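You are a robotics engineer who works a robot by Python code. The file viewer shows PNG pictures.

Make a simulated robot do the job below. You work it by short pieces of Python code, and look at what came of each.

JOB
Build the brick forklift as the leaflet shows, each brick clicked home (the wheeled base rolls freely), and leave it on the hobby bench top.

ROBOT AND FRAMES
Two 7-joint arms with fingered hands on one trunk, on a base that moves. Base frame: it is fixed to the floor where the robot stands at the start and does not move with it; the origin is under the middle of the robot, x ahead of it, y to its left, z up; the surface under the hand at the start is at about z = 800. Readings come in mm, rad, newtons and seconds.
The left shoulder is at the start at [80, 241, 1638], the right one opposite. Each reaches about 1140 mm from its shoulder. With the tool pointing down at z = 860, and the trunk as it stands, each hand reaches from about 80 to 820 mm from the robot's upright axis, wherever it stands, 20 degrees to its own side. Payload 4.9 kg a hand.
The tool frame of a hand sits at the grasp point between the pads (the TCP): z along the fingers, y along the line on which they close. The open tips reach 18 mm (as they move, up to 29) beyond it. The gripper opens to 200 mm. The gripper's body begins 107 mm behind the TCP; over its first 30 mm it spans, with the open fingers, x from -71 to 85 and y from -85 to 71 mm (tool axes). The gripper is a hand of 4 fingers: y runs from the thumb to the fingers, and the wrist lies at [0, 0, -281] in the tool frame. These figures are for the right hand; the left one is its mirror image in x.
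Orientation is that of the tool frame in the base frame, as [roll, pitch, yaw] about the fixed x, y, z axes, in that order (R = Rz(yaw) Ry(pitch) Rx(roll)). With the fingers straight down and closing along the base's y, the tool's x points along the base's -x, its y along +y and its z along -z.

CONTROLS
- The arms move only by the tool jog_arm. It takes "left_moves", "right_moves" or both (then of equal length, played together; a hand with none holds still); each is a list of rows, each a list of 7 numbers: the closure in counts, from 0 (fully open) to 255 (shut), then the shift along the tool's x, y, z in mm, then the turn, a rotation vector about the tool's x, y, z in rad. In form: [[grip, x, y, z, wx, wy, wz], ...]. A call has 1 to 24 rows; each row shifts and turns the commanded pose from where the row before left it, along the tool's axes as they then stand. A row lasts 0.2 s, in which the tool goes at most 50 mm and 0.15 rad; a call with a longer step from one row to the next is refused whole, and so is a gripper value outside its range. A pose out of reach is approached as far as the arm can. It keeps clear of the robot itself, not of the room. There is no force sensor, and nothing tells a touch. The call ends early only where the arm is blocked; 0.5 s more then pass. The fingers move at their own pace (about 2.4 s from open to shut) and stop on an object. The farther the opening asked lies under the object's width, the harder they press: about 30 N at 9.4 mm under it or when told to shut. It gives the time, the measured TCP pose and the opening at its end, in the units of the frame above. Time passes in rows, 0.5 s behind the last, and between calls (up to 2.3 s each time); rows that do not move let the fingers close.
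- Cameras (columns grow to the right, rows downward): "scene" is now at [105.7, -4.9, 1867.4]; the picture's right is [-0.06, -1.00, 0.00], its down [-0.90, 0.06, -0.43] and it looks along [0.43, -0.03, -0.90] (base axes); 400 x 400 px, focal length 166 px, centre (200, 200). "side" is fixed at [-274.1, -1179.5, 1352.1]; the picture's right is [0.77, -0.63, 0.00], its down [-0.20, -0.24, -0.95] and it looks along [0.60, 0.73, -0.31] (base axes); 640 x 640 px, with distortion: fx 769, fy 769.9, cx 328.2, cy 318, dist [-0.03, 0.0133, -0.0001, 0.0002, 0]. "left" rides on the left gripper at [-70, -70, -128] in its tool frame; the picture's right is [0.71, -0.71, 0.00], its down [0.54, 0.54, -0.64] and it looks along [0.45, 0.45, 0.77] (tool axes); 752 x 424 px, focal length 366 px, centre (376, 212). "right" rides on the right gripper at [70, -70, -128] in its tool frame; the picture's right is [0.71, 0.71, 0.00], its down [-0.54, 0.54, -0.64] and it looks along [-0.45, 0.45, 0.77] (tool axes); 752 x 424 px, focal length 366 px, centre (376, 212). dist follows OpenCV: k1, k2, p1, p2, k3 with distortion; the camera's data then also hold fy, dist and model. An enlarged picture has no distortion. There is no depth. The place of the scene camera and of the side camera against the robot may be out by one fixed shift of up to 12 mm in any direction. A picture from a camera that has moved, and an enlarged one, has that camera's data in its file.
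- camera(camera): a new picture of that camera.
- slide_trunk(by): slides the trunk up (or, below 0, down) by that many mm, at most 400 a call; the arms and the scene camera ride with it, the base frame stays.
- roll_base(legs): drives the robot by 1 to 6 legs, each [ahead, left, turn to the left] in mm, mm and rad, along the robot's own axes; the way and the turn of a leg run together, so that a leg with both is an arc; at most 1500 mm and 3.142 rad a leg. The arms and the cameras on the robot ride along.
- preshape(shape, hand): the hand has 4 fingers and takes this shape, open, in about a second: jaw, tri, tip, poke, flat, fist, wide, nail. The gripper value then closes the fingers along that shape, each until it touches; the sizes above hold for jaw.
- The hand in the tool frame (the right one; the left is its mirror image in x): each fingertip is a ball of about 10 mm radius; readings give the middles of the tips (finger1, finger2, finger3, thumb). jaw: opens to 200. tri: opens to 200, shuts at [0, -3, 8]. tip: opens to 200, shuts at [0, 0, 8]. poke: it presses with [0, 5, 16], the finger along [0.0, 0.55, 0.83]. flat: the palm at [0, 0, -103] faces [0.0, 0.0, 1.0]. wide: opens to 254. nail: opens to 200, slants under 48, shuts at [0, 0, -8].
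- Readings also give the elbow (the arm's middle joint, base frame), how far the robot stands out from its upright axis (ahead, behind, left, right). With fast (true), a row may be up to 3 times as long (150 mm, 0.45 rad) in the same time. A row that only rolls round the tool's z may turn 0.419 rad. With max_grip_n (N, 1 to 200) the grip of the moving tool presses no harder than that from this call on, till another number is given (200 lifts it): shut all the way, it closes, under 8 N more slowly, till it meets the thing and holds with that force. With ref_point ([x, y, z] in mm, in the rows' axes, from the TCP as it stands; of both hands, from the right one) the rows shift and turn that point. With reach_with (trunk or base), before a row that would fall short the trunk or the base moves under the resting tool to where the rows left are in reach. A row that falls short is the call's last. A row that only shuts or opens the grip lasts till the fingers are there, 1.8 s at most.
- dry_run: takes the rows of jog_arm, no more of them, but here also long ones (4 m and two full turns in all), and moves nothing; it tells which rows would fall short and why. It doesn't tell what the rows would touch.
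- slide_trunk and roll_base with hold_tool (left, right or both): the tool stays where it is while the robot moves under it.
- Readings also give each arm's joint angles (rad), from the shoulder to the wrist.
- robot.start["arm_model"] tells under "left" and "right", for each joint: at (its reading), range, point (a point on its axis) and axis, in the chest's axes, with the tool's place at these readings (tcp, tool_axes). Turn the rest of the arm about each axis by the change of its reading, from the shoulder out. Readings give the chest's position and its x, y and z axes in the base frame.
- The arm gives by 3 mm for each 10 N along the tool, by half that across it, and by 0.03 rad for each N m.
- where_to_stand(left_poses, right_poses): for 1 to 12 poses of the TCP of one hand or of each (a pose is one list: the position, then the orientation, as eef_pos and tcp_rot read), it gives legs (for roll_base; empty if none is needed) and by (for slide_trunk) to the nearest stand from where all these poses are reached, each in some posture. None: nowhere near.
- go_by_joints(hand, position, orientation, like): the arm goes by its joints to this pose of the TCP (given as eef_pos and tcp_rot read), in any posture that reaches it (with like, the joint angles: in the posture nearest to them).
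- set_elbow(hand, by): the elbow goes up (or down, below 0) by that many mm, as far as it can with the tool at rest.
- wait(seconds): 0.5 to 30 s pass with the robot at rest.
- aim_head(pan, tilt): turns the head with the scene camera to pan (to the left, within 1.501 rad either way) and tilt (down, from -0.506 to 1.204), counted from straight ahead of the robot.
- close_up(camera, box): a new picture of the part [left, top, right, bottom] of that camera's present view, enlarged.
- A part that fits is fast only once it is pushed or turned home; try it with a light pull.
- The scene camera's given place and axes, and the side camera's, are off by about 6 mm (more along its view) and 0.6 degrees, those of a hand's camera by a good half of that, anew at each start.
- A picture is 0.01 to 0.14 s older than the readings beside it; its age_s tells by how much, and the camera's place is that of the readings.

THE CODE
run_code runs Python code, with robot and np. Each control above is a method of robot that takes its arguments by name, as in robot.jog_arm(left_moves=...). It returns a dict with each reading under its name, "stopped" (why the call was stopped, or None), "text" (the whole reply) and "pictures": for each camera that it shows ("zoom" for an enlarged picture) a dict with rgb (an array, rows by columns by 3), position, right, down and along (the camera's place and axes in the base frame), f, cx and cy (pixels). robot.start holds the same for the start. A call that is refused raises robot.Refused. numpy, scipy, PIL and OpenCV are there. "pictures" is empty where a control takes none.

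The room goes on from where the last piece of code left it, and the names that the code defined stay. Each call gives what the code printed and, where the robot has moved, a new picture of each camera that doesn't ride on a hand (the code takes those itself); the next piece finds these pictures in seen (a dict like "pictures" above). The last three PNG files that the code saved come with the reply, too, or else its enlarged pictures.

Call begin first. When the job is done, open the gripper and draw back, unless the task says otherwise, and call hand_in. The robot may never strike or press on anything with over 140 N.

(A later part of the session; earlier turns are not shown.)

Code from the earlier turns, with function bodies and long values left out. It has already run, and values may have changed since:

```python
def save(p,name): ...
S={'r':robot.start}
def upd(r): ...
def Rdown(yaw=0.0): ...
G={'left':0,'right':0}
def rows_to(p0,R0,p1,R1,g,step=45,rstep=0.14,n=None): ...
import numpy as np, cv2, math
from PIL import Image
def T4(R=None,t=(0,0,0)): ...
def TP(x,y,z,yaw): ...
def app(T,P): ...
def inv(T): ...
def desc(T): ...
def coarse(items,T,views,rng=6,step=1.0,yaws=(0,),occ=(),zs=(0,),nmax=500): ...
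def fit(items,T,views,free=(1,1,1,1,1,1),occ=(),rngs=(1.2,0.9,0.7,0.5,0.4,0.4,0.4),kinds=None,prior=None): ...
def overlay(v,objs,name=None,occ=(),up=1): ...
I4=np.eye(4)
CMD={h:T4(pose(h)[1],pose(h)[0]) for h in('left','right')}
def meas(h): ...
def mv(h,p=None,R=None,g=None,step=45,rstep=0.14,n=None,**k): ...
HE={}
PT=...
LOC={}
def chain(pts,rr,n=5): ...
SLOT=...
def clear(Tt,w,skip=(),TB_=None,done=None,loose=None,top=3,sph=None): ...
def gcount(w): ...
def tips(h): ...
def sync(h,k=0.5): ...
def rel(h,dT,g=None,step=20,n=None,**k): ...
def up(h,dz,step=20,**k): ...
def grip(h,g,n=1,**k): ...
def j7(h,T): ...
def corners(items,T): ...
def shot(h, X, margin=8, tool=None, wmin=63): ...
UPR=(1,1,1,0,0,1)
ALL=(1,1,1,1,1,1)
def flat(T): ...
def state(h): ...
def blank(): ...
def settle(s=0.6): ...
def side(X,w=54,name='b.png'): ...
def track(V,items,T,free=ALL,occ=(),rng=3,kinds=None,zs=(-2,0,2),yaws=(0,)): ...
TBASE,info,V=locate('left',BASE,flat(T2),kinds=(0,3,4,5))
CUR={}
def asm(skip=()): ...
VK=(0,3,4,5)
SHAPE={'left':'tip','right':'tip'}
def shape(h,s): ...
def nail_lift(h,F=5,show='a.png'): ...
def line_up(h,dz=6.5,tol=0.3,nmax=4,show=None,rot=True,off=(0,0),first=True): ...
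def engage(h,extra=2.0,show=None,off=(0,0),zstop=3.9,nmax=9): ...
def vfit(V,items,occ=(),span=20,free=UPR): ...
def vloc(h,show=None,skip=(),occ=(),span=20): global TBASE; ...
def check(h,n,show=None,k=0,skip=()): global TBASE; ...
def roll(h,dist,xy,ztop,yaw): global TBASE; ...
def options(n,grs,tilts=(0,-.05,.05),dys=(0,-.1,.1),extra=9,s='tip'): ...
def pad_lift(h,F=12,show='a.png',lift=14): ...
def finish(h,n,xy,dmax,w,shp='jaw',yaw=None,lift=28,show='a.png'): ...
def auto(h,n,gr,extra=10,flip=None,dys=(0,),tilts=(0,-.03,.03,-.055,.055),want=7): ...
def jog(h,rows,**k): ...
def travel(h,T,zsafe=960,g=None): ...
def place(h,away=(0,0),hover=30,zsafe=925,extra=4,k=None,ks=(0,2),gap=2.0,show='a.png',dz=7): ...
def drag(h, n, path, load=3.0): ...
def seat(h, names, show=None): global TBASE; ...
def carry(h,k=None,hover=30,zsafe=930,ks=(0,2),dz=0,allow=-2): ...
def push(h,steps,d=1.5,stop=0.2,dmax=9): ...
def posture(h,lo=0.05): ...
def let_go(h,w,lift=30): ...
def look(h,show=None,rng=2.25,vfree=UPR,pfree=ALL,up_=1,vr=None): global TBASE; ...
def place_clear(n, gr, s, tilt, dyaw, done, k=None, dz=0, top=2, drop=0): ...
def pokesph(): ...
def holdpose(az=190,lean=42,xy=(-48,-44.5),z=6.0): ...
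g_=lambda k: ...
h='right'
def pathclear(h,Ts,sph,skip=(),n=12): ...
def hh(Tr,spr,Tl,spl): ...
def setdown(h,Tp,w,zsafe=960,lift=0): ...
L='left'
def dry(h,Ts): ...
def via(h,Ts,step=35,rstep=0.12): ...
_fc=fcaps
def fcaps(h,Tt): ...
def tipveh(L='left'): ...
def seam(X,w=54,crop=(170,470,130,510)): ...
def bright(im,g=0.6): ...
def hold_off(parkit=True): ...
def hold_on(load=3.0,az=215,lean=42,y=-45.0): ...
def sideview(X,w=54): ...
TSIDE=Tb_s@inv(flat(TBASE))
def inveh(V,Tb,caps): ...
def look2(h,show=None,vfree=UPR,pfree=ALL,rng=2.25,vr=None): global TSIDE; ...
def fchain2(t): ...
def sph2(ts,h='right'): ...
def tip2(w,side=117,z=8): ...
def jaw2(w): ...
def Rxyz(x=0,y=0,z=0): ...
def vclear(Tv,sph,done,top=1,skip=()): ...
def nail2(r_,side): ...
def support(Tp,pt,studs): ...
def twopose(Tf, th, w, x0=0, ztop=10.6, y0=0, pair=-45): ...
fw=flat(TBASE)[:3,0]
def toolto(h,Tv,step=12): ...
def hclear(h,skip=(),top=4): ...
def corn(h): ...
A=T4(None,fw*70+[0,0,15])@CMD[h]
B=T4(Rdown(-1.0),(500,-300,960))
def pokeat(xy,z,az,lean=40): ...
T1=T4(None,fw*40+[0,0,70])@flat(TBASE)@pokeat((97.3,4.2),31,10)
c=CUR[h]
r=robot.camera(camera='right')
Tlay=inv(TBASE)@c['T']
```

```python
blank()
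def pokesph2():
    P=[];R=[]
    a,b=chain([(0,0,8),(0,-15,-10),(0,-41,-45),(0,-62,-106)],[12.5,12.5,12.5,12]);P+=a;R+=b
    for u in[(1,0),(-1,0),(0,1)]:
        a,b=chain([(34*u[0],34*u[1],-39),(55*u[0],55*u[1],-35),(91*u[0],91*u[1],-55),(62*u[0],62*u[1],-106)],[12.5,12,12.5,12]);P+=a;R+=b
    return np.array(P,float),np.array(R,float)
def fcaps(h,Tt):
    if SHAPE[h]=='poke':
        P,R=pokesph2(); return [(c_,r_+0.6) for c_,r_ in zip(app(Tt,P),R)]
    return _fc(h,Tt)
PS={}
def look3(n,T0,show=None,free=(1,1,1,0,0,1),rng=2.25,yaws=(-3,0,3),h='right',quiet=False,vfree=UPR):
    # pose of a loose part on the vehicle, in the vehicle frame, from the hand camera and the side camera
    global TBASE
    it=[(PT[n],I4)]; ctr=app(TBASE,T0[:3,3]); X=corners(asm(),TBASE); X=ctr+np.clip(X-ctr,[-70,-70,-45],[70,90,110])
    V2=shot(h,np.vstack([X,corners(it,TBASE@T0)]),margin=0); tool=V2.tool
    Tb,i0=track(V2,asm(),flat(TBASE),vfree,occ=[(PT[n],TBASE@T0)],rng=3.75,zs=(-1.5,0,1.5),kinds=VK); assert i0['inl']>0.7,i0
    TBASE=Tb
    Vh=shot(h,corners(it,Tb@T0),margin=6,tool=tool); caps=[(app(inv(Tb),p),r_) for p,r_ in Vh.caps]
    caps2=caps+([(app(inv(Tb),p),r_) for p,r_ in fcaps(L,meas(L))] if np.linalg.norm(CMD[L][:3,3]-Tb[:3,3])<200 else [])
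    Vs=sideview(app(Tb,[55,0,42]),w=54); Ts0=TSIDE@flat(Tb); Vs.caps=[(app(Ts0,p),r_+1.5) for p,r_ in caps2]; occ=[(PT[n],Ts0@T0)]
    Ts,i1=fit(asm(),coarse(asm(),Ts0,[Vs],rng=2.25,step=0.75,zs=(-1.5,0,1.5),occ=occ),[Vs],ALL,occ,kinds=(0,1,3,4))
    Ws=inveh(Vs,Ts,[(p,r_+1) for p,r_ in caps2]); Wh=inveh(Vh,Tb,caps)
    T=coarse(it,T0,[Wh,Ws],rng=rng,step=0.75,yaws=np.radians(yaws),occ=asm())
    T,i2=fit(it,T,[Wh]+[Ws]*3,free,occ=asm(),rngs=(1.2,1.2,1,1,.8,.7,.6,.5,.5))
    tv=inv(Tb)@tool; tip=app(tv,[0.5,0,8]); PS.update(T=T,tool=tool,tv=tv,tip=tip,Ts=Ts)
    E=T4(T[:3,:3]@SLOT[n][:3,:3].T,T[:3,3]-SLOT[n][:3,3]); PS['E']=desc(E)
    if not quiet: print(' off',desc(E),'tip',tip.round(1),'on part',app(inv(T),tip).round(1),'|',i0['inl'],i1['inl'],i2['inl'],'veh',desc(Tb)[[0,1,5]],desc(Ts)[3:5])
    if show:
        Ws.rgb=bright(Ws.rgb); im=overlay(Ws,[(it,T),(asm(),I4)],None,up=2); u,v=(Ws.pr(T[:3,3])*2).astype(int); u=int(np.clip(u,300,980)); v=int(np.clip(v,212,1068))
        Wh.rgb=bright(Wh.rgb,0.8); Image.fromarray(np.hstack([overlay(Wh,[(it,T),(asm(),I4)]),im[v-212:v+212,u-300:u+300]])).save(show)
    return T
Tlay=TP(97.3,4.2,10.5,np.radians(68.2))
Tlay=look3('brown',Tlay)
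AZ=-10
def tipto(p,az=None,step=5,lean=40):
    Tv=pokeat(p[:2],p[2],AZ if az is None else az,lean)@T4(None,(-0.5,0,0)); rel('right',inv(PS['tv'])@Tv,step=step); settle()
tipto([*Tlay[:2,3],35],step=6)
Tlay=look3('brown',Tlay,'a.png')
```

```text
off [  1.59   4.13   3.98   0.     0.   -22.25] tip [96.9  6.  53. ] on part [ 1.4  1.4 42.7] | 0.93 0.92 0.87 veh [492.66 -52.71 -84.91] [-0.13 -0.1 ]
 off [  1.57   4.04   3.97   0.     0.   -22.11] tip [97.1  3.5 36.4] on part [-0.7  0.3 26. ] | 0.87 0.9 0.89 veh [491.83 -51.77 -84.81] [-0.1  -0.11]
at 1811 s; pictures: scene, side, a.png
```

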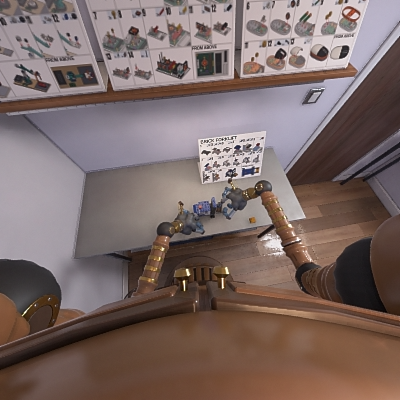

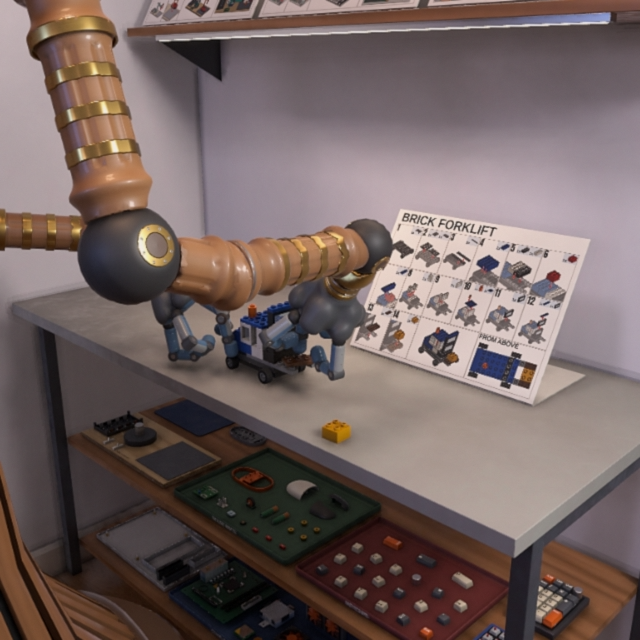

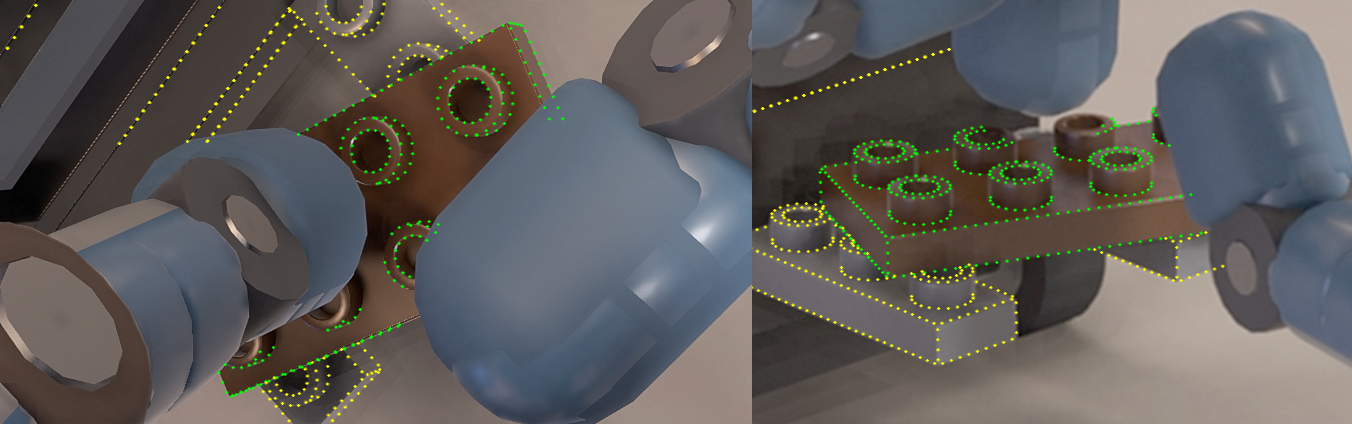

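```python
blank()
print(S['r']['right_elbow']); upd(robot.set_elbow(hand=h,by=110)); settle(); print(S['r']['right_elbow'],S['r']['right_joint angles'])
Tlay=look3('brown',Tlay)
tipto([*Tlay[:2,3],30.5],step=3); Tlay=look3('brown',Tlay); zp=PS['tip'][2]; load=0
for k in range(7):
    ex=Tlay[:2,3]-PS['tip'][:2]; ex=np.where(np.abs(ex)>0.4,0.6*ex,0) if load<0.5 else (0,0)
    mv(h,CMD[h][:3,3]+TBASE[:3,:3]@np.array([ex[0],ex[1],-1.0]),step=1.5); settle(); Tlay=look3('brown',Tlay,'a.png'); load+=1.0-(zp-PS['tip'][2]); zp=PS['tip'][2]; print('   load',round(load,1))
    if load>1.3: break
```

```text
[81.8, -401.3, 1145.1]
[164.9, -544.5, 1247.3] [1.403, 0.826, -2.135, 1.684, 1.395, -0.86, 1.96]
 off [  1.6    4.08   3.97   0.     0.   -22.08] tip [96.9  3.6 36.3] on part [-0.7  0.4 25.9] | 0.92 0.9 0.89 veh [491.88 -52.03 -84.85] [-0.12 -0.1 ]
 off [  1.53   4.09   3.99   0.     0.   -22.06] tip [97.2  3.3 29.8] on part [-0.9  0.  19.4] | 0.91 0.89 0.89 veh [491.85 -52.2  -84.89] [-0.12 -0.09]
 off [  1.54   4.08   3.97   0.     0.   -22.02] tip [97.2  4.2 29.2] on part [-0.   0.3 18.8] | 0.88 0.89 0.86 veh [492.9  -52.32 -84.92] [-0.12 -0.1 ]
   load 0.4
 off [  1.59   4.05   4.     0.     0.   -22.08] tip [98.4  3.9 28.9] on part [ 0.2 -0.8 18.5] | 0.89 0.89 0.87 veh [492.39 -52.23 -84.88] [-0.12 -0.1 ]
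   load 1.1
 off [  1.43   4.06   3.94   0.     0.   -22.04] tip [98.5  3.9 28.7] on part [ 0.2 -1.  18.3] | 0.93 0.9 0.86 veh [492.35 -52.3  -84.84] [-0.14 -0.09]
   load 1.9
at 1819 s; pictures: scene, side, a.png
```

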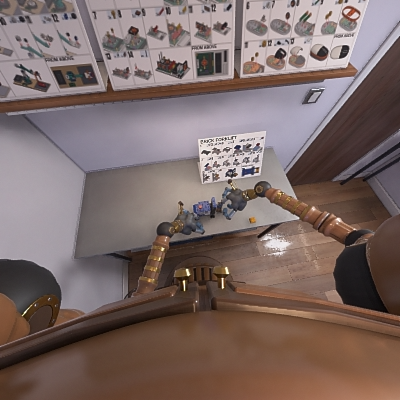

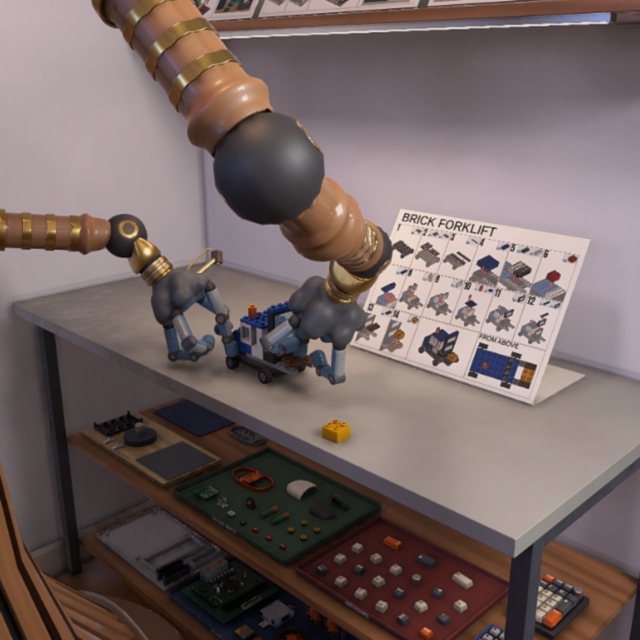

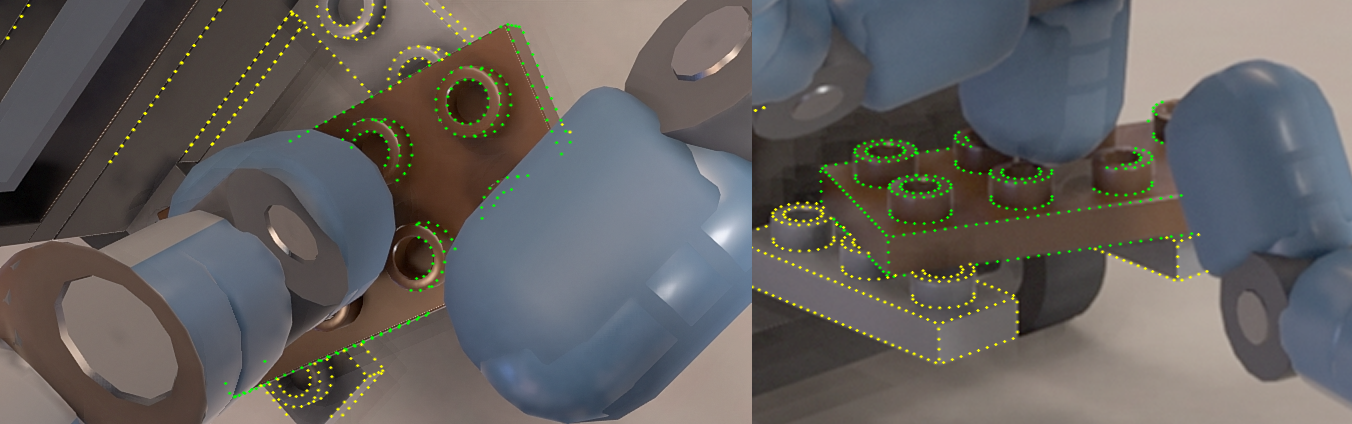

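```python
blank()
def nudge(dx=0,dy=0,da=0,dz=0,h='right'):
    C=CMD[h]; p=app(C,[0.5,0,8]); R=Rxyz(z=np.radians(da)); D=T4(R,p-R@p+flat(TBASE)[:3,:3]@np.array([dx,dy,dz])); Q=D@C
    jog(h,rows_to(C[:3,3],C[:3,:3],Q[:3,3],Q[:3,:3],G[h],0.8,0.02)); CMD[h]=Q; settle()
def pred(T,dx,dy,da,k=0.6):
    return T4(None,(k*dx,k*dy,0))@T@T4(Rxyz(z=np.radians(k*da)))
nudge(-0.4,-1.0,5); Tlay=look3('brown',pred(Tlay,-0.4,-1,5),'a.png',yaws=(-4,-2,0,2,4))
```

```text
off [  1.46   3.9    3.98   0.     0.   -22.06] tip [98.2  3.2 28.6] on part [-0.4 -0.9 18.2] | 0.92 0.91 0.89 veh [491.68 -52.8  -84.8 ] [-0.1  -0.09]
at 1821 s; pictures: scene, side, a.png
```

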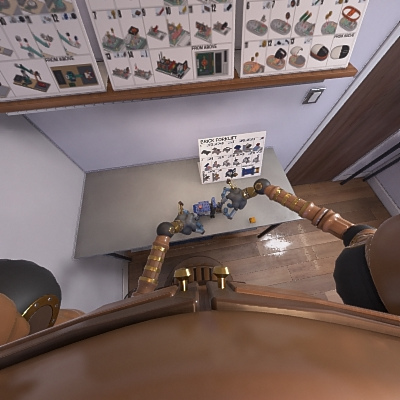

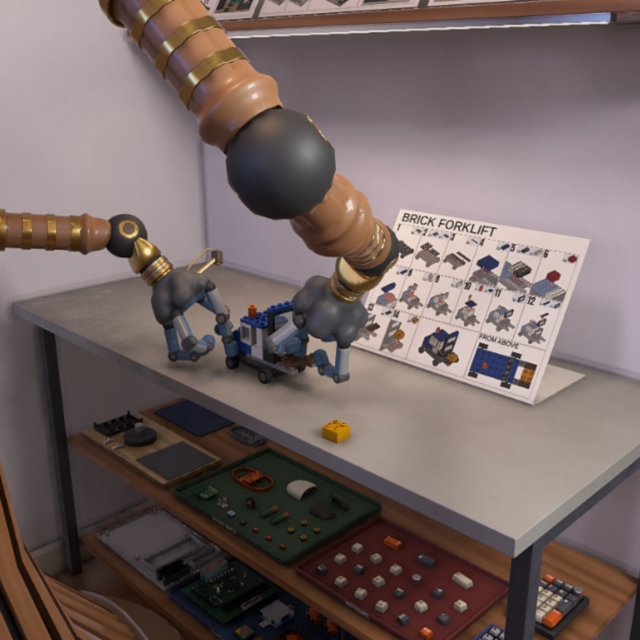

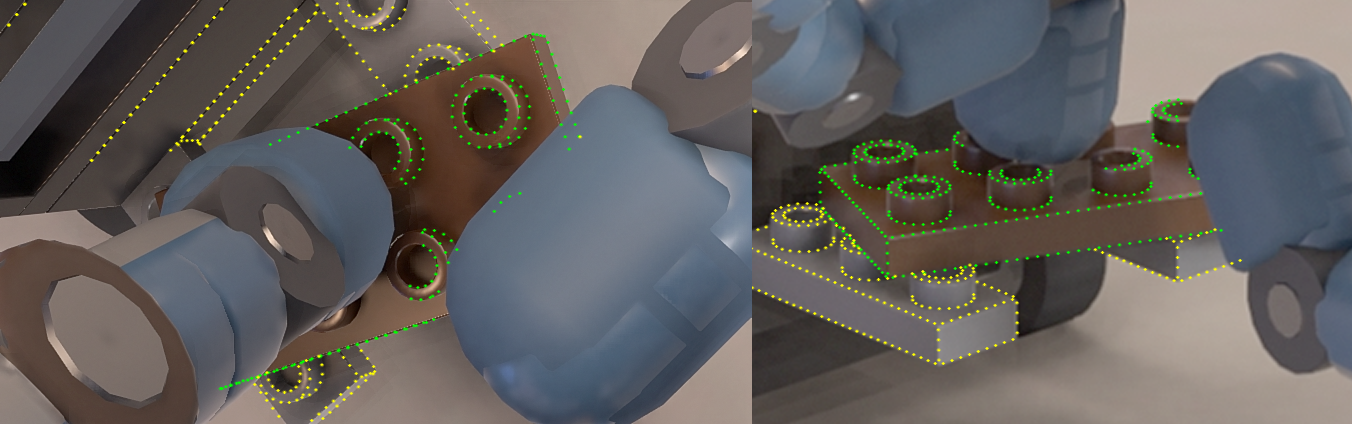

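```python
blank()
for k in range(3):
    nudge(-0.3,-1.5,0); Tlay=look3('brown',pred(Tlay,-0.3,-1.5,0),'a.png',yaws=(-2,0,2))
    if PS['E'][1]<0.8: break
state(h)
```

```text
off [  1.49   3.87   3.99   0.     0.   -22.13] tip [97.3  2.4 28.9] on part [-1.4 -0.4 18.5] | 0.93 0.91 0.86 veh [491.55 -52.26 -84.81] [-0.11 -0.09]
 off [  1.23   2.32   3.97   0.     0.   -22.15] tip [97.3  0.5 28.6] on part [-1.7 -0.8 18.3] | 0.92 0.9 0.88 veh [492.32 -53.12 -84.81] [-0.12 -0.09]
 off [  0.85   1.21   3.96   0.     0.   -22.26] tip [97.2 -0.7 28.5] on part [-1.6 -1.  18.2] | 0.92 0.91 0.89 veh [491.99 -51.31 -84.87] [-0.12 -0.09]
right cmd [ 499.88 -154.87  865.25] meas-cmd [-0.37 -2.52 -1.35  0.03 -0.1  -0.09] open 0.2 [[34.1, -0.5, -38.9], [-0.6, 34.3, -38.6], [-34.9, -0.6, -39.2], [0.1, -0.2, 8.2]]
at 1825 s; pictures: scene, side, a.png
```

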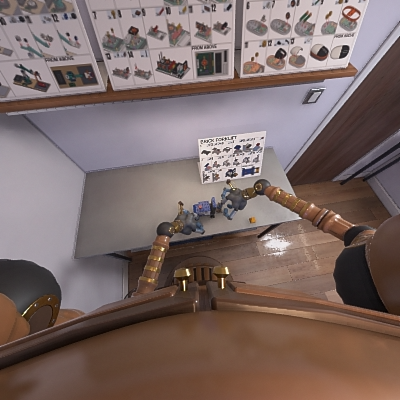

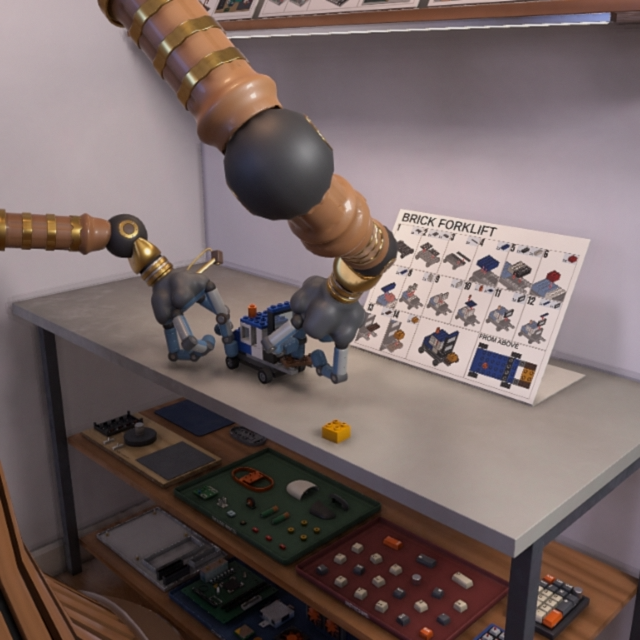

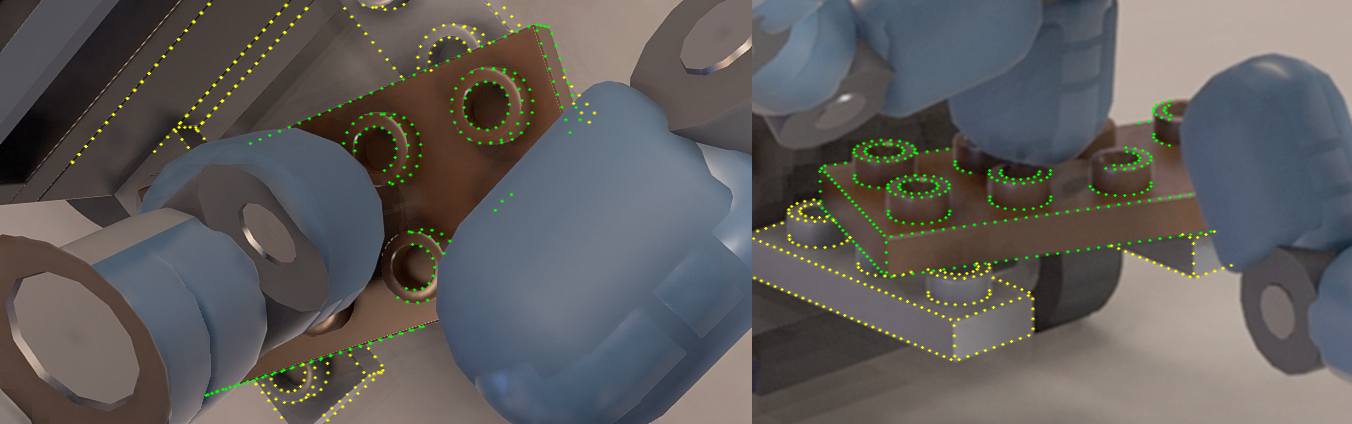

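```python
blank()
def tipmove(p,step=2.5,tol=0.5,n=2,part='brown'):
    global Tlay
    for k in range(n):
        e=np.array(p)-PS['tip']
        if np.abs(e).max()<tol: break
        mv(h,CMD[h][:3,3]+flat(TBASE)[:3,:3]@(e*(1 if k==0 else 0.8)),step=step); settle(); Tlay=look3(part,Tlay,quiet=(k<n-1))
def ends(): return app(Tlay,[[-24,0,0],[24,0,0]])[:,:2].round(2).tolist()
nudge(0,0.8,0,0); up(h,7.5,step=1.5); settle(); Tlay=look3('brown',Tlay)
tipmove(app(Tlay,[-16,0,24]),step=5)
tipmove(app(Tlay,[-16,0,19.3]),step=1.5,tol=0.35,n=3); Tlay=look3('brown',Tlay); print(ends())
for k in range(3):
    d=Tlay[:3,:3]@[0,-1.5,0]; nudge(d[0],d[1],0,19.3-app(inv(Tlay),PS['tip'])[2]); Tlay=look3('brown',Tlay,'a.png',yaws=(-1.5,0,1.5,3)); print('  ',ends())
```

```text
off [  1.3    1.25   3.99   0.     0.   -22.57] tip [97.6  0.2 34.7] on part [-0.9 -0.7 24.3] | 0.93 0.91 0.89 veh [492.31 -52.58 -84.89] [-0.1 -0.1]
 off [  1.33   1.25   3.96   0.     0.   -22.45] tip [ 90.2 -13.6  34.7] on part [-16.5   0.9  24.3] | 0.87 0.9 0.85 veh [491.8  -52.34 -84.92] [-0.18 -0.07]
 off [  1.23   1.2    4.     0.     0.   -22.48] tip [ 91.7 -14.   29.2] on part [-16.1  -0.7  18.8] | 0.83 0.9 0.86 veh [491.68 -51.6  -84.96] [-0.16 -0.08]
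 off [  1.24   1.2    4.     0.     0.   -22.5 ] tip [ 91.7 -14.   29.2] on part [-16.1  -0.7  18.8] | 0.84 0.9 0.85 veh [491.65 -51.59 -84.95] [-0.16 -0.08]
[[88.06, -20.98], [106.42, 23.37]]
 off [  1.16   1.23   3.99   0.     0.   -22.5 ] tip [ 93.2 -14.3  30.4] on part [-15.9  -2.3  20. ] | 0.89 0.91 0.87 veh [492.03 -51.99 -84.95] [-0.17 -0.09]
   [[87.97, -20.95], [106.34, 23.4]]
 off [  1.74   1.24   4.09   0.     0.   -22.55] tip [ 94.4 -14.7  29.9] on part [-16.   -3.1  19.5] | 0.85 0.9 0.87 veh [491.39 -51.66 -84.98] [-0.15 -0.09]
   [[88.53, -20.92], [106.94, 23.41]]
 off [  1.61   1.     4.01   0.     0.   -21.99] tip [ 95.7 -15.3  29.7] on part [-15.8  -4.3  19.3] | 0.86 0.91 0.87 veh [491.6  -52.12 -85.03] [-0.15 -0.09]
   [[88.63, -21.26], [106.6, 23.25]]
at 1840 s; pictures: scene, side, a.png
```

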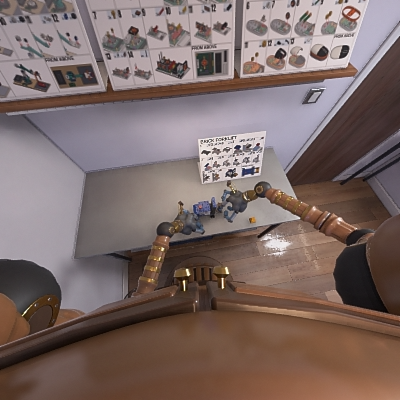

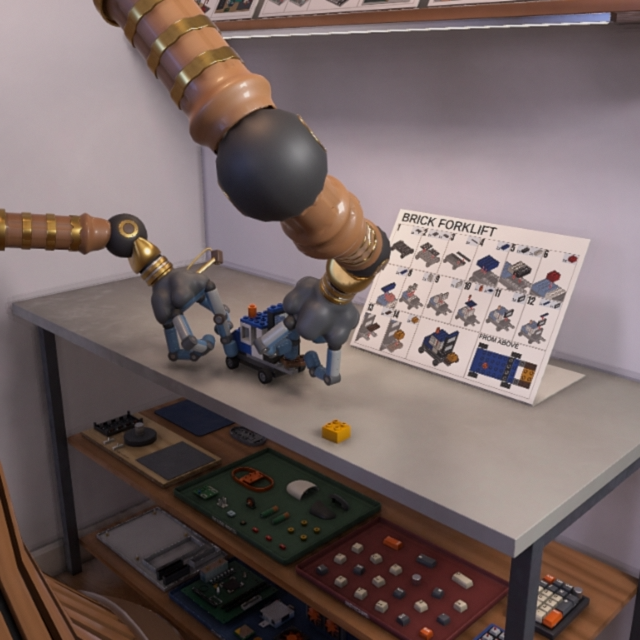

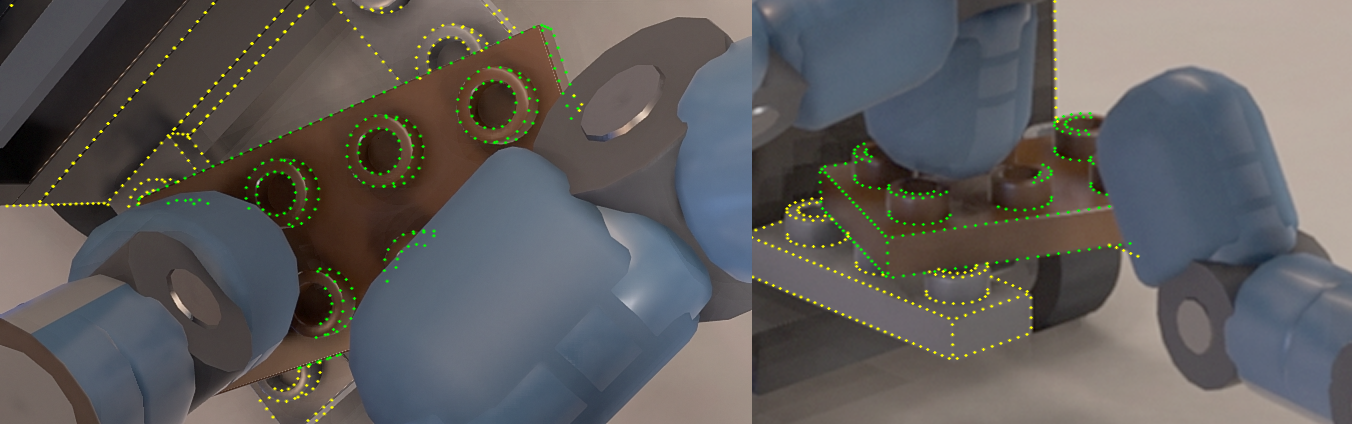

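```python
blank()
for k in range(4):
    d=Tlay[:3,:3]@[0,-1.5,0]; nudge(d[0],d[1],0,-0.6 if k==0 else 0); Tlay=look3('brown',pred(Tlay,d[0],d[1],0,0.5),'a.png',yaws=(-1.5,0,1.5,3)); print('  ',ends())
    if PS['E'][0]>5 or app(inv(Tlay),PS['tip'])[1]<-9: break
```

```text
off [  2.41   0.69   4.04   0.     0.   -21.25] tip [ 96.9 -15.7  29.4] on part [-15.9  -4.6  19. ] | 0.87 0.91 0.86 veh [492.5  -52.42 -84.97] [-0.13 -0.1 ]
   [[89.71, -21.68], [107.11, 23.06]]
 off [  2.41   0.68   4.09   0.     0.   -21.26] tip [ 98.4 -16.1  29.7] on part [-15.7  -6.   19.2] | 0.85 0.91 0.85 veh [492.58 -51.85 -84.95] [-0.12 -0.11]
   [[89.71, -21.69], [107.12, 23.05]]
 off [  3.05  -0.5    4.01   0.     0.   -20.75] tip [ 99.4 -17.7  29.6] on part [-15.9  -6.5  19.2] | 0.87 0.91 0.83 veh [492.03 -51.56 -85.01] [-0.13 -0.1 ]
   [[90.55, -22.94], [107.56, 21.94]]
 off [  3.05  -0.67   3.99   0.     0.   -20.62] tip [102.1 -17.9  29.6] on part [-15.1  -8.9  19.2] | 0.89 0.9 0.85 veh [492.79 -51.95 -84.96] [-0.12 -0.11]
   [[90.6, -23.13], [107.5, 21.8]]
at 1846 s; pictures: scene, side, a.png
```

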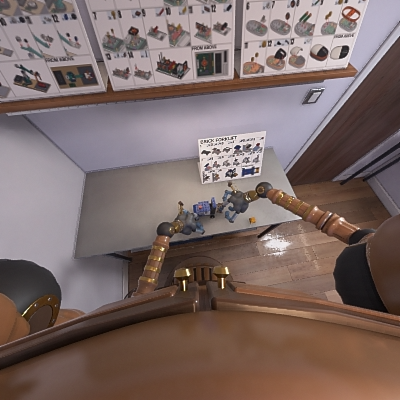

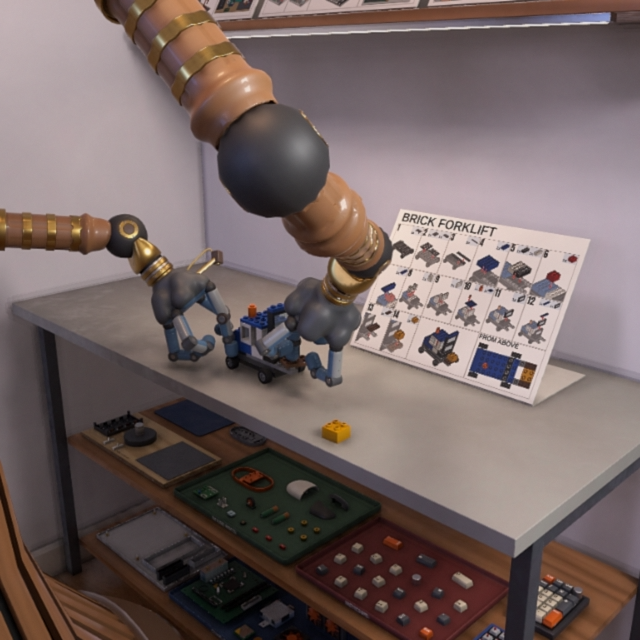

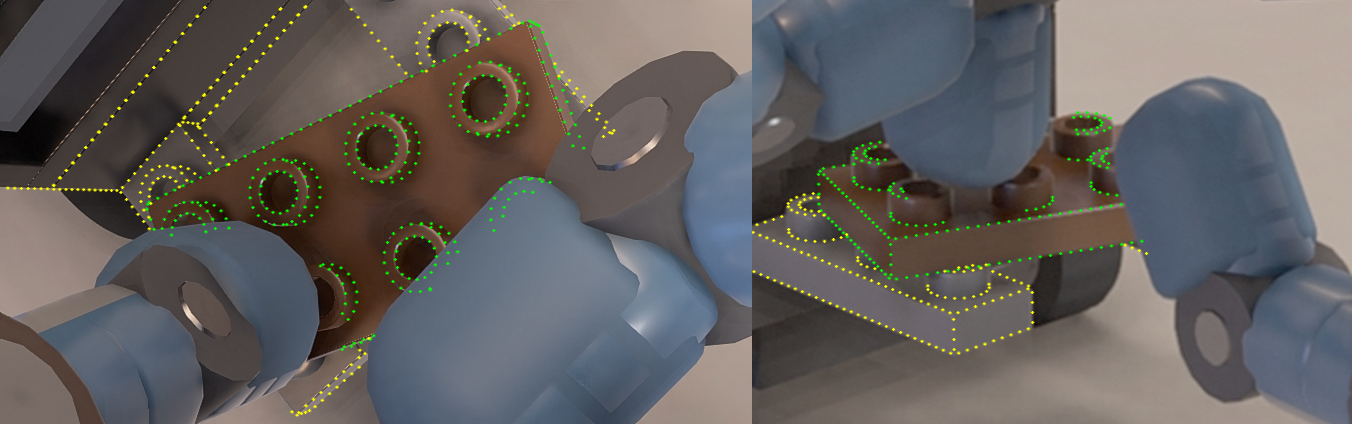

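```python
blank()
up(h,6,step=1.5); settle(); Tlay=look3('brown',Tlay)
tipmove(app(Tlay,[26,-34,26]),step=8,n=1)
tipmove(app(Tlay,[26,-33,7.5]),step=4,n=2); Tlay=look3('brown',Tlay,'a.png'); print(ends(),clear(PS['tool'],0,('brown',),sph=pokesph(),top=3))
for k in range(4):
    d=Tlay[:3,:3]@[0,2.0,0]; nudge(d[0],d[1],0,0); Tlay=look3('brown',Tlay,'a.png',yaws=(0,1.5,3,4.5)); print('  ',ends())
```

```text
off [  3.03  -0.67   3.95   0.     0.   -20.68] tip [101.1 -16.9  34.9] on part [-14.4  -7.7  24.5] | 0.86 0.92 0.85 veh [491.07 -52.02 -84.95] [-0.09 -0.11]
 off [  3.04  -0.77   3.93   0.     0.   -20.64] tip [141.1  11.   36.5] on part [ 25.8 -35.2  26.2] | 0.92 0.93 0.9 veh [492.04 -51.89 -84.91] [-0.04 -0.13]
 off [  3.02  -0.81   3.89   0.     0.   -20.63] tip [139.3  12.4  18.3] on part [ 26.5 -33.    8. ] | 0.91 0.94 0.91 veh [491.9  -51.28 -85.  ] [-0.09 -0.13]
[[90.57, -23.27], [107.48, 21.66]] [('V.g2', 20.3), ('V.g1', 31.1), ('table', 32.7)]
 off [  2.97  -0.82   3.9    0.     0.   -20.66] tip [137.5  12.1  17.8] on part [ 25.7 -31.5   7.5] | 0.92 0.93 0.88 veh [492.46 -52.09 -84.97] [-0.09 -0.14]
   [[90.51, -23.28], [107.44, 21.64]]
 off [  2.98  -0.81   3.9    0.     0.   -20.62] tip [134.8  13.2  18.5] on part [ 25.7 -28.6   8.2] | 0.92 0.94 0.94 veh [491.8  -52.42 -84.9 ] [-0.1  -0.13]
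   [[90.53, -23.27], [107.43, 21.65]]
 off [  2.87  -0.8    3.92   0.     0.   -20.64] tip [133.2  13.2  18.8] on part [ 25.2 -27.2   8.5] | 0.9 0.94 0.89 veh [491.77 -52.37 -84.95] [-0.08 -0.13]
   [[90.41, -23.26], [107.33, 21.66]]
 off [  2.52  -0.61   3.94   0.     0.   -19.73] tip [131.3  14.1  18.8] on part [ 24.9 -25.9   8.5] | 0.89 0.93 0.9 veh [492.37 -52.05 -84.9 ] [-0.09 -0.13]
   [[90.41, -23.21], [106.62, 21.98]]
at 1859 s; pictures: scene, side, a.png
```

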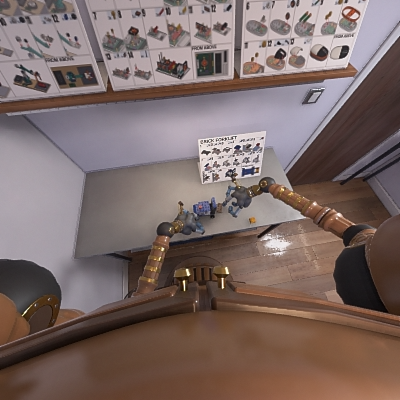

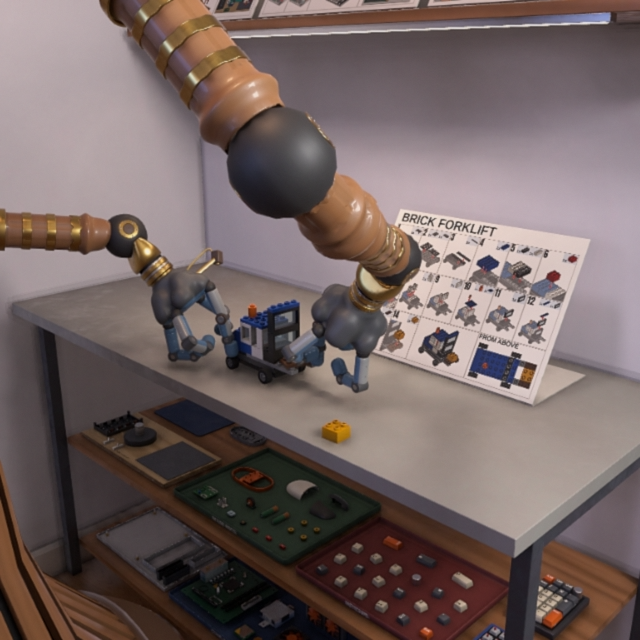

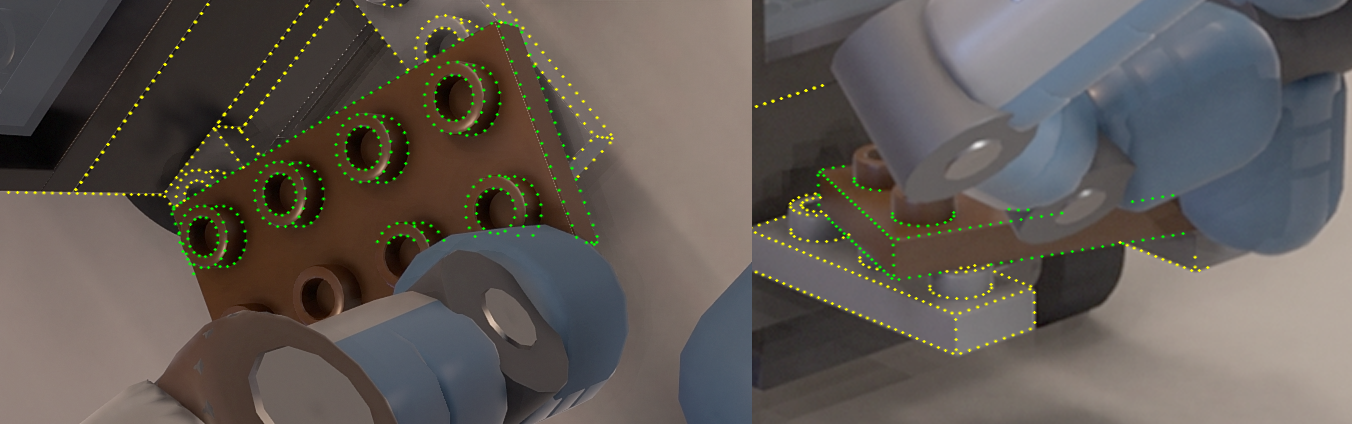

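```python
blank()
for k in range(14):
    rem=-PS['E'][5]
    if rem<0.6: break
    s=min(2.0,max(0.5,np.radians(rem)*49*0.7)); d=Tlay[:3,:3]@[0,s,0]; nudge(d[0],d[1],0,0)
    p=app(Tlay,[-24,0,0]); Rr=Rxyz(z=s/49); T0=T4(Rr,p-Rr@p)@Tlay
    Tlay=look3('brown',T0,'a.png',yaws=(-1.5,0,1.5),rng=1.5); print('  ',ends())
    if abs(PS['E'][2]-3.95)>0.6: break
```

```text
off [  1.73  -0.27   3.91   0.     0.   -17.99] tip [129.4  14.8  18.9] on part [ 24.1 -25.5   8.5] | 0.92 0.94 0.9 veh [491.38 -52.12 -84.91] [-0.1  -0.13]
   [[90.32, -23.1], [105.15, 22.56]]
 off [  0.43   0.16   3.95   0.     0.   -15.32] tip [127.7  15.5  18.2] on part [ 23.  -26.1   7.9] | 0.9 0.94 0.89 veh [492.19 -52.35 -84.95] [-0.11 -0.12]
   [[90.09, -22.98], [102.78, 23.31]]
 off [ -0.71   0.45   3.9    0.     0.   -13.32] tip [125.4  16.6  19. ] on part [ 22.7 -25.6   8.7] | 0.88 0.94 0.86 veh [492.13 -52.18 -85.02] [-0.08 -0.13]
   [[89.77, -22.9], [100.82, 23.81]]
 off [ -1.62   0.76   3.96   0.     0.   -10.84] tip [123.4  17.3  18.9] on part [ 21.7 -25.4   8.5] | 0.91 0.94 0.84 veh [491.95 -51.73 -84.97] [-0.1  -0.13]
   [[89.86, -22.81], [98.89, 24.34]]
 off [-2.58  0.67  3.95  0.    0.   -8.94] tip [121.6  17.4  18.6] on part [ 20.9 -25.2   8.2] | 0.9 0.94 0.86 veh [491.49 -51.96 -85.01] [-0.1  -0.12]
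   [[89.69, -23.03], [97.15, 24.38]]
 off [-3.54  0.84  3.88  0.    0.   -7.46] tip [120.3  17.3  18.8] on part [ 20.  -25.4   8.5] | 0.88 0.93 0.87 veh [492.6  -51.56 -85.05] [-0.08 -0.12]
   [[89.34, -22.95], [95.58, 24.64]]
 off [-5.49  1.58  4.02  0.    0.   -6.36] tip [117.9  18.3  18.6] on part [ 19.6 -25.4   8.2] | 0.87 0.93 0.85 veh [491.94 -52.01 -85.07] [-0.1  -0.12]
   [[87.85, -22.27], [93.17, 25.44]]
 off [-6.46  1.62  3.92  0.    0.   -5.26] tip [116.5  18.3  17.9] on part [ 19.  -25.3   7.6] | 0.89 0.94 0.85 veh [492.18 -52.27 -85.04] [-0.11 -0.13]
   [[87.34, -22.28], [91.74, 25.52]]
 off [-8.14  1.8   3.79  0.    0.   -2.67] tip [114.6  18.3  18.7] on part [ 17.8 -26.    8.5] | 0.86 0.93 0.85 veh [491.31 -52.35 -85.08] [-0.1  -0.12]
   [[86.75, -22.17], [88.98, 25.78]]
 off [-9.16  1.87  3.95  0.    0.   -1.4 ] tip [113.   18.3  18.9] on part [ 17.1 -25.8   8.5] | 0.84 0.92 0.87 veh [491.75 -51.87 -85.06] [-0.08 -0.12]
   [[86.25, -22.13], [87.43, 25.86]]
 off [-9.73  1.89  3.98  0.    0.   -0.61] tip [112.6  18.2  18.4] on part [ 16.6 -26.1   8. ] | 0.88 0.93 0.85 veh [491.6  -52.78 -85.02] [-0.09 -0.12]
   [[86.01, -22.11], [86.53, 25.89]]
 off [-9.91  1.86  3.96  0.    0.   -0.57] tip [111.8  18.4  18.9] on part [ 16.8 -25.6   8.5] | 0.87 0.93 0.89 veh [491.31 -51.72 -84.97] [-0.1  -0.13]
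   [[85.85, -22.14], [86.32, 25.86]]
at 1877 s; pictures: scene, side, a.png
```

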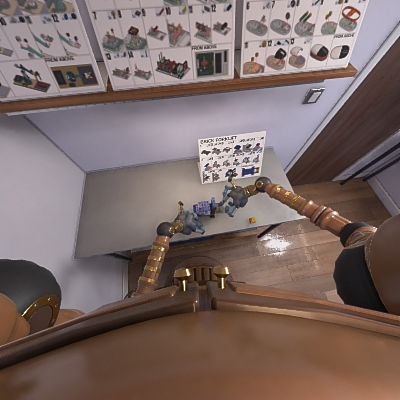

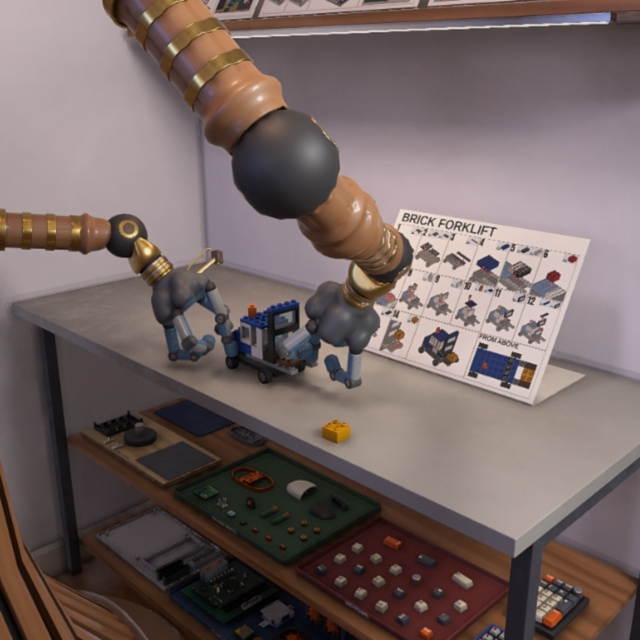

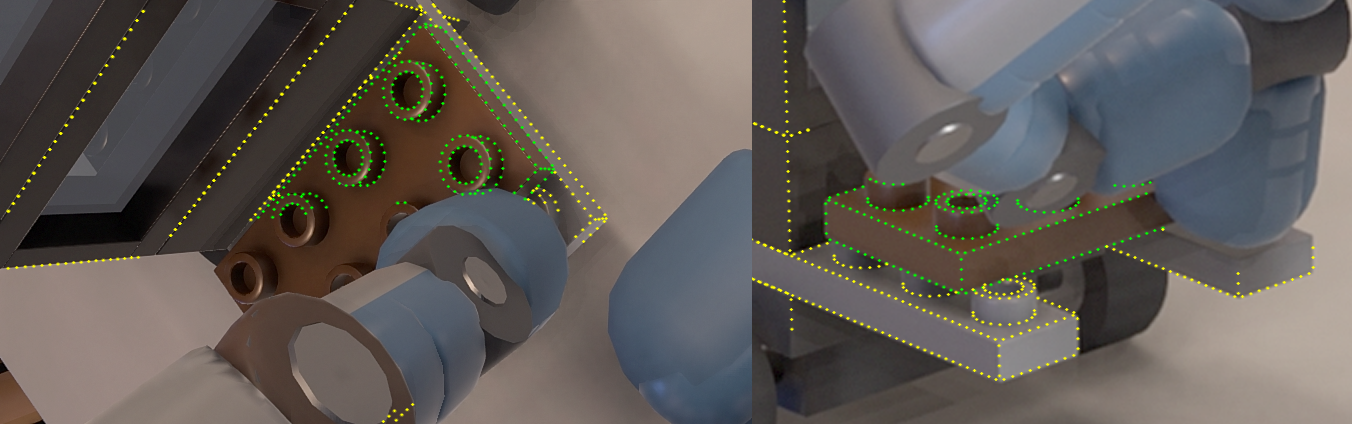

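```python
blank()
nudge(3,0,0,0); up(h,17,step=3); settle(); Tlay=look3('brown',Tlay)
tipmove(app(Tlay,[0,-1,24.5]),step=6,n=2); print(clear(T4(None,(0,0,-7))@PS['tool'],0,('brown',),sph=pokesph(),top=3))
tipmove(app(Tlay,[0,-1,19.6]),step=1.5,n=2,tol=0.4)
z_=app(inv(Tlay),PS['tip'])[2]; nudge(0,0,0,-(z_-18.8+1.5)); Tlay=look3('brown',Tlay)
for k in range(5):
    e=-PS['E'][:2]; 
    if np.linalg.norm(e)<3: break
    d=e/np.linalg.norm(e)*1.8; nudge(d[0],d[1],0,0); Tlay=look3('brown',pred(Tlay,d[0],d[1],0,0.7),'a.png',yaws=(-1,0,1))
```

```text
off [-10.19   1.81   3.88   0.     0.    -0.48] tip [114.8  17.8  35.7] on part [ 16.2 -28.9  25.4] | 0.9 0.93 0.93 veh [491.82 -52.52 -84.87] [-0.11 -0.12]
 off [-10.1    1.85   4.     0.     0.    -0.58] tip [86.3  2.4 34.9] on part [ 0.6 -0.4 24.5] | 0.93 0.92 0.85 veh [492.16 -51.54 -84.93] [-0.14 -0.1 ]
[('V.k1', 12.5), ('V.black', 12.6), ('V.k2', 13.7)]
 off [-9.99  1.77  4.01  0.    0.   -0.55] tip [88.   1.5 29.8] on part [-0.3 -2.  19.4] | 0.93 0.91 0.85 veh [491.73 -51.27 -84.93] [-0.13 -0.1 ]
 off [-10.05   1.84   3.99   0.     0.    -0.49] tip [87.   2.4 28.7] on part [ 0.5 -1.1 18.3] | 0.9 0.91 0.86 veh [491.44 -51.6  -84.88] [-0.14 -0.1 ]
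 off [-9.86  1.83  3.99  0.    0.   -0.56] tip [88.3  2.  29.1] on part [ 0.2 -2.2 18.7] | 0.92 0.91 0.85 veh [492.65 -52.13 -84.97] [-0.16 -0.09]
 off [-7.96  0.66  4.01  0.    0.   -0.68] tip [90.3  0.7 29.1] on part [ 0.1 -2.3 18.7] | 0.93 0.92 0.87 veh [492.18 -52.15 -84.96] [-0.15 -0.09]
 off [-7.18  0.61  4.02  0.    0.   -0.75] tip [92.2  0.9 29. ] on part [ 0.3 -3.4 18.5] | 0.95 0.92 0.88 veh [492.25 -51.72 -84.99] [-0.15 -0.1 ]
 off [-4.93  0.7   4.03  0.    0.   -0.72] tip [94.5  1.2 29. ] on part [ 0.6 -3.4 18.6] | 0.94 0.92 0.85 veh [491.75 -51.81 -84.99] [-0.15 -0.09]
 off [-2.61  0.    3.93  0.    0.   -0.17] tip [96.6  0.7 28.8] on part [ 0.7 -3.2 18.5] | 0.89 0.91 0.85 veh [492.12 -50.28 -84.96] [-0.11 -0.09]
at 1898 s; pictures: scene, side, a.png
```

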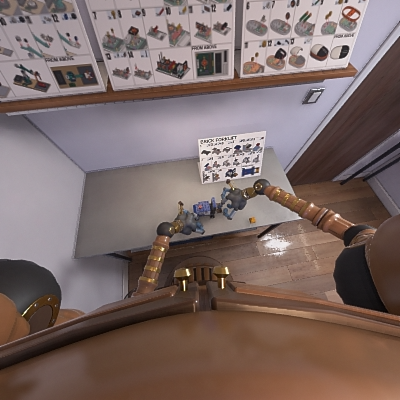

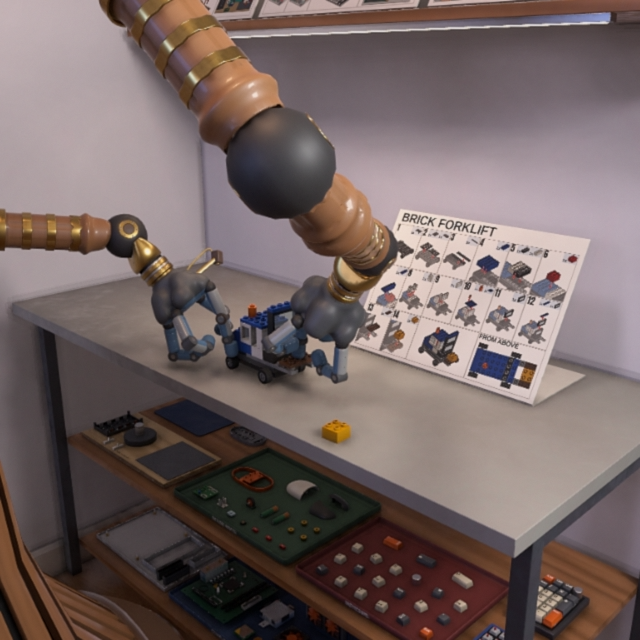

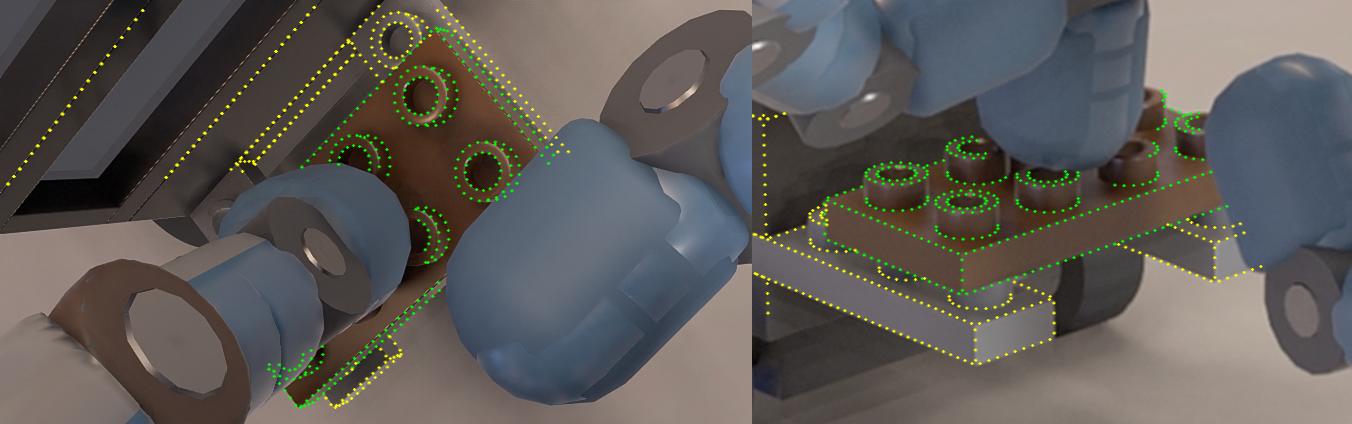

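```python
blank()
for k in range(7):
    e=-PS['E'][:2]; 
    if np.linalg.norm(e)<0.35 or PS['E'][2]<3.55: break
    d=e/np.linalg.norm(e)*min(1.0,np.linalg.norm(e)); nudge(d[0],d[1],0,0); Tlay=look3('brown',pred(Tlay,d[0],d[1],0,0.7),'a.png',yaws=(-1,0,1),rng=1.5)
Tlay=look3('brown',Tlay,'a.png',free=ALL,rng=0.75,yaws=(0,)); state(L)
```

```text
off [-2.64 -0.68  3.94  0.    0.    0.05] tip [97.3 -0.4 28.8] on part [ 0.3 -3.9 18.5] | 0.9 0.91 0.88 veh [492.52 -51.99 -85.  ] [-0.1 -0.1]
 off [-2.24 -0.39  3.95  0.    0.   -0.03] tip [98.4  0.2 28.5] on part [ 0.6 -4.6 18.1] | 0.84 0.92 0.87 veh [491.99 -51.41 -85.02] [-0.1  -0.09]
 off [-0.01 -0.04  3.39  0.    0.    0.1 ] tip [99.1  0.9 28.7] on part [ 1.  -3.1 19. ] | 0.84 0.92 0.87 veh [492.12 -51.92 -85.11] [-0.12 -0.1 ]
 off [ 0.09 -0.    3.43  0.14  0.14 -0.  ] tip [99.2  0.9 28.7] on part [ 1.  -3.1 18.9] | 0.85 0.92 0.88 veh [492.11 -51.79 -85.1 ] [-0.12 -0.1 ]
left cmd [439.23  -5.37 837.9 ] meas-cmd [-0.71 -2.28 -1.98  0.13 -0.12  0.07] open 0.2 [[-34.3, 0.2, -38.9], [0.3, 34.2, -37.8], [33.8, 0.2, -39.3], [-0.1, -2.1, 7.4]]
at 1902 s; pictures: scene, side, a.png
```

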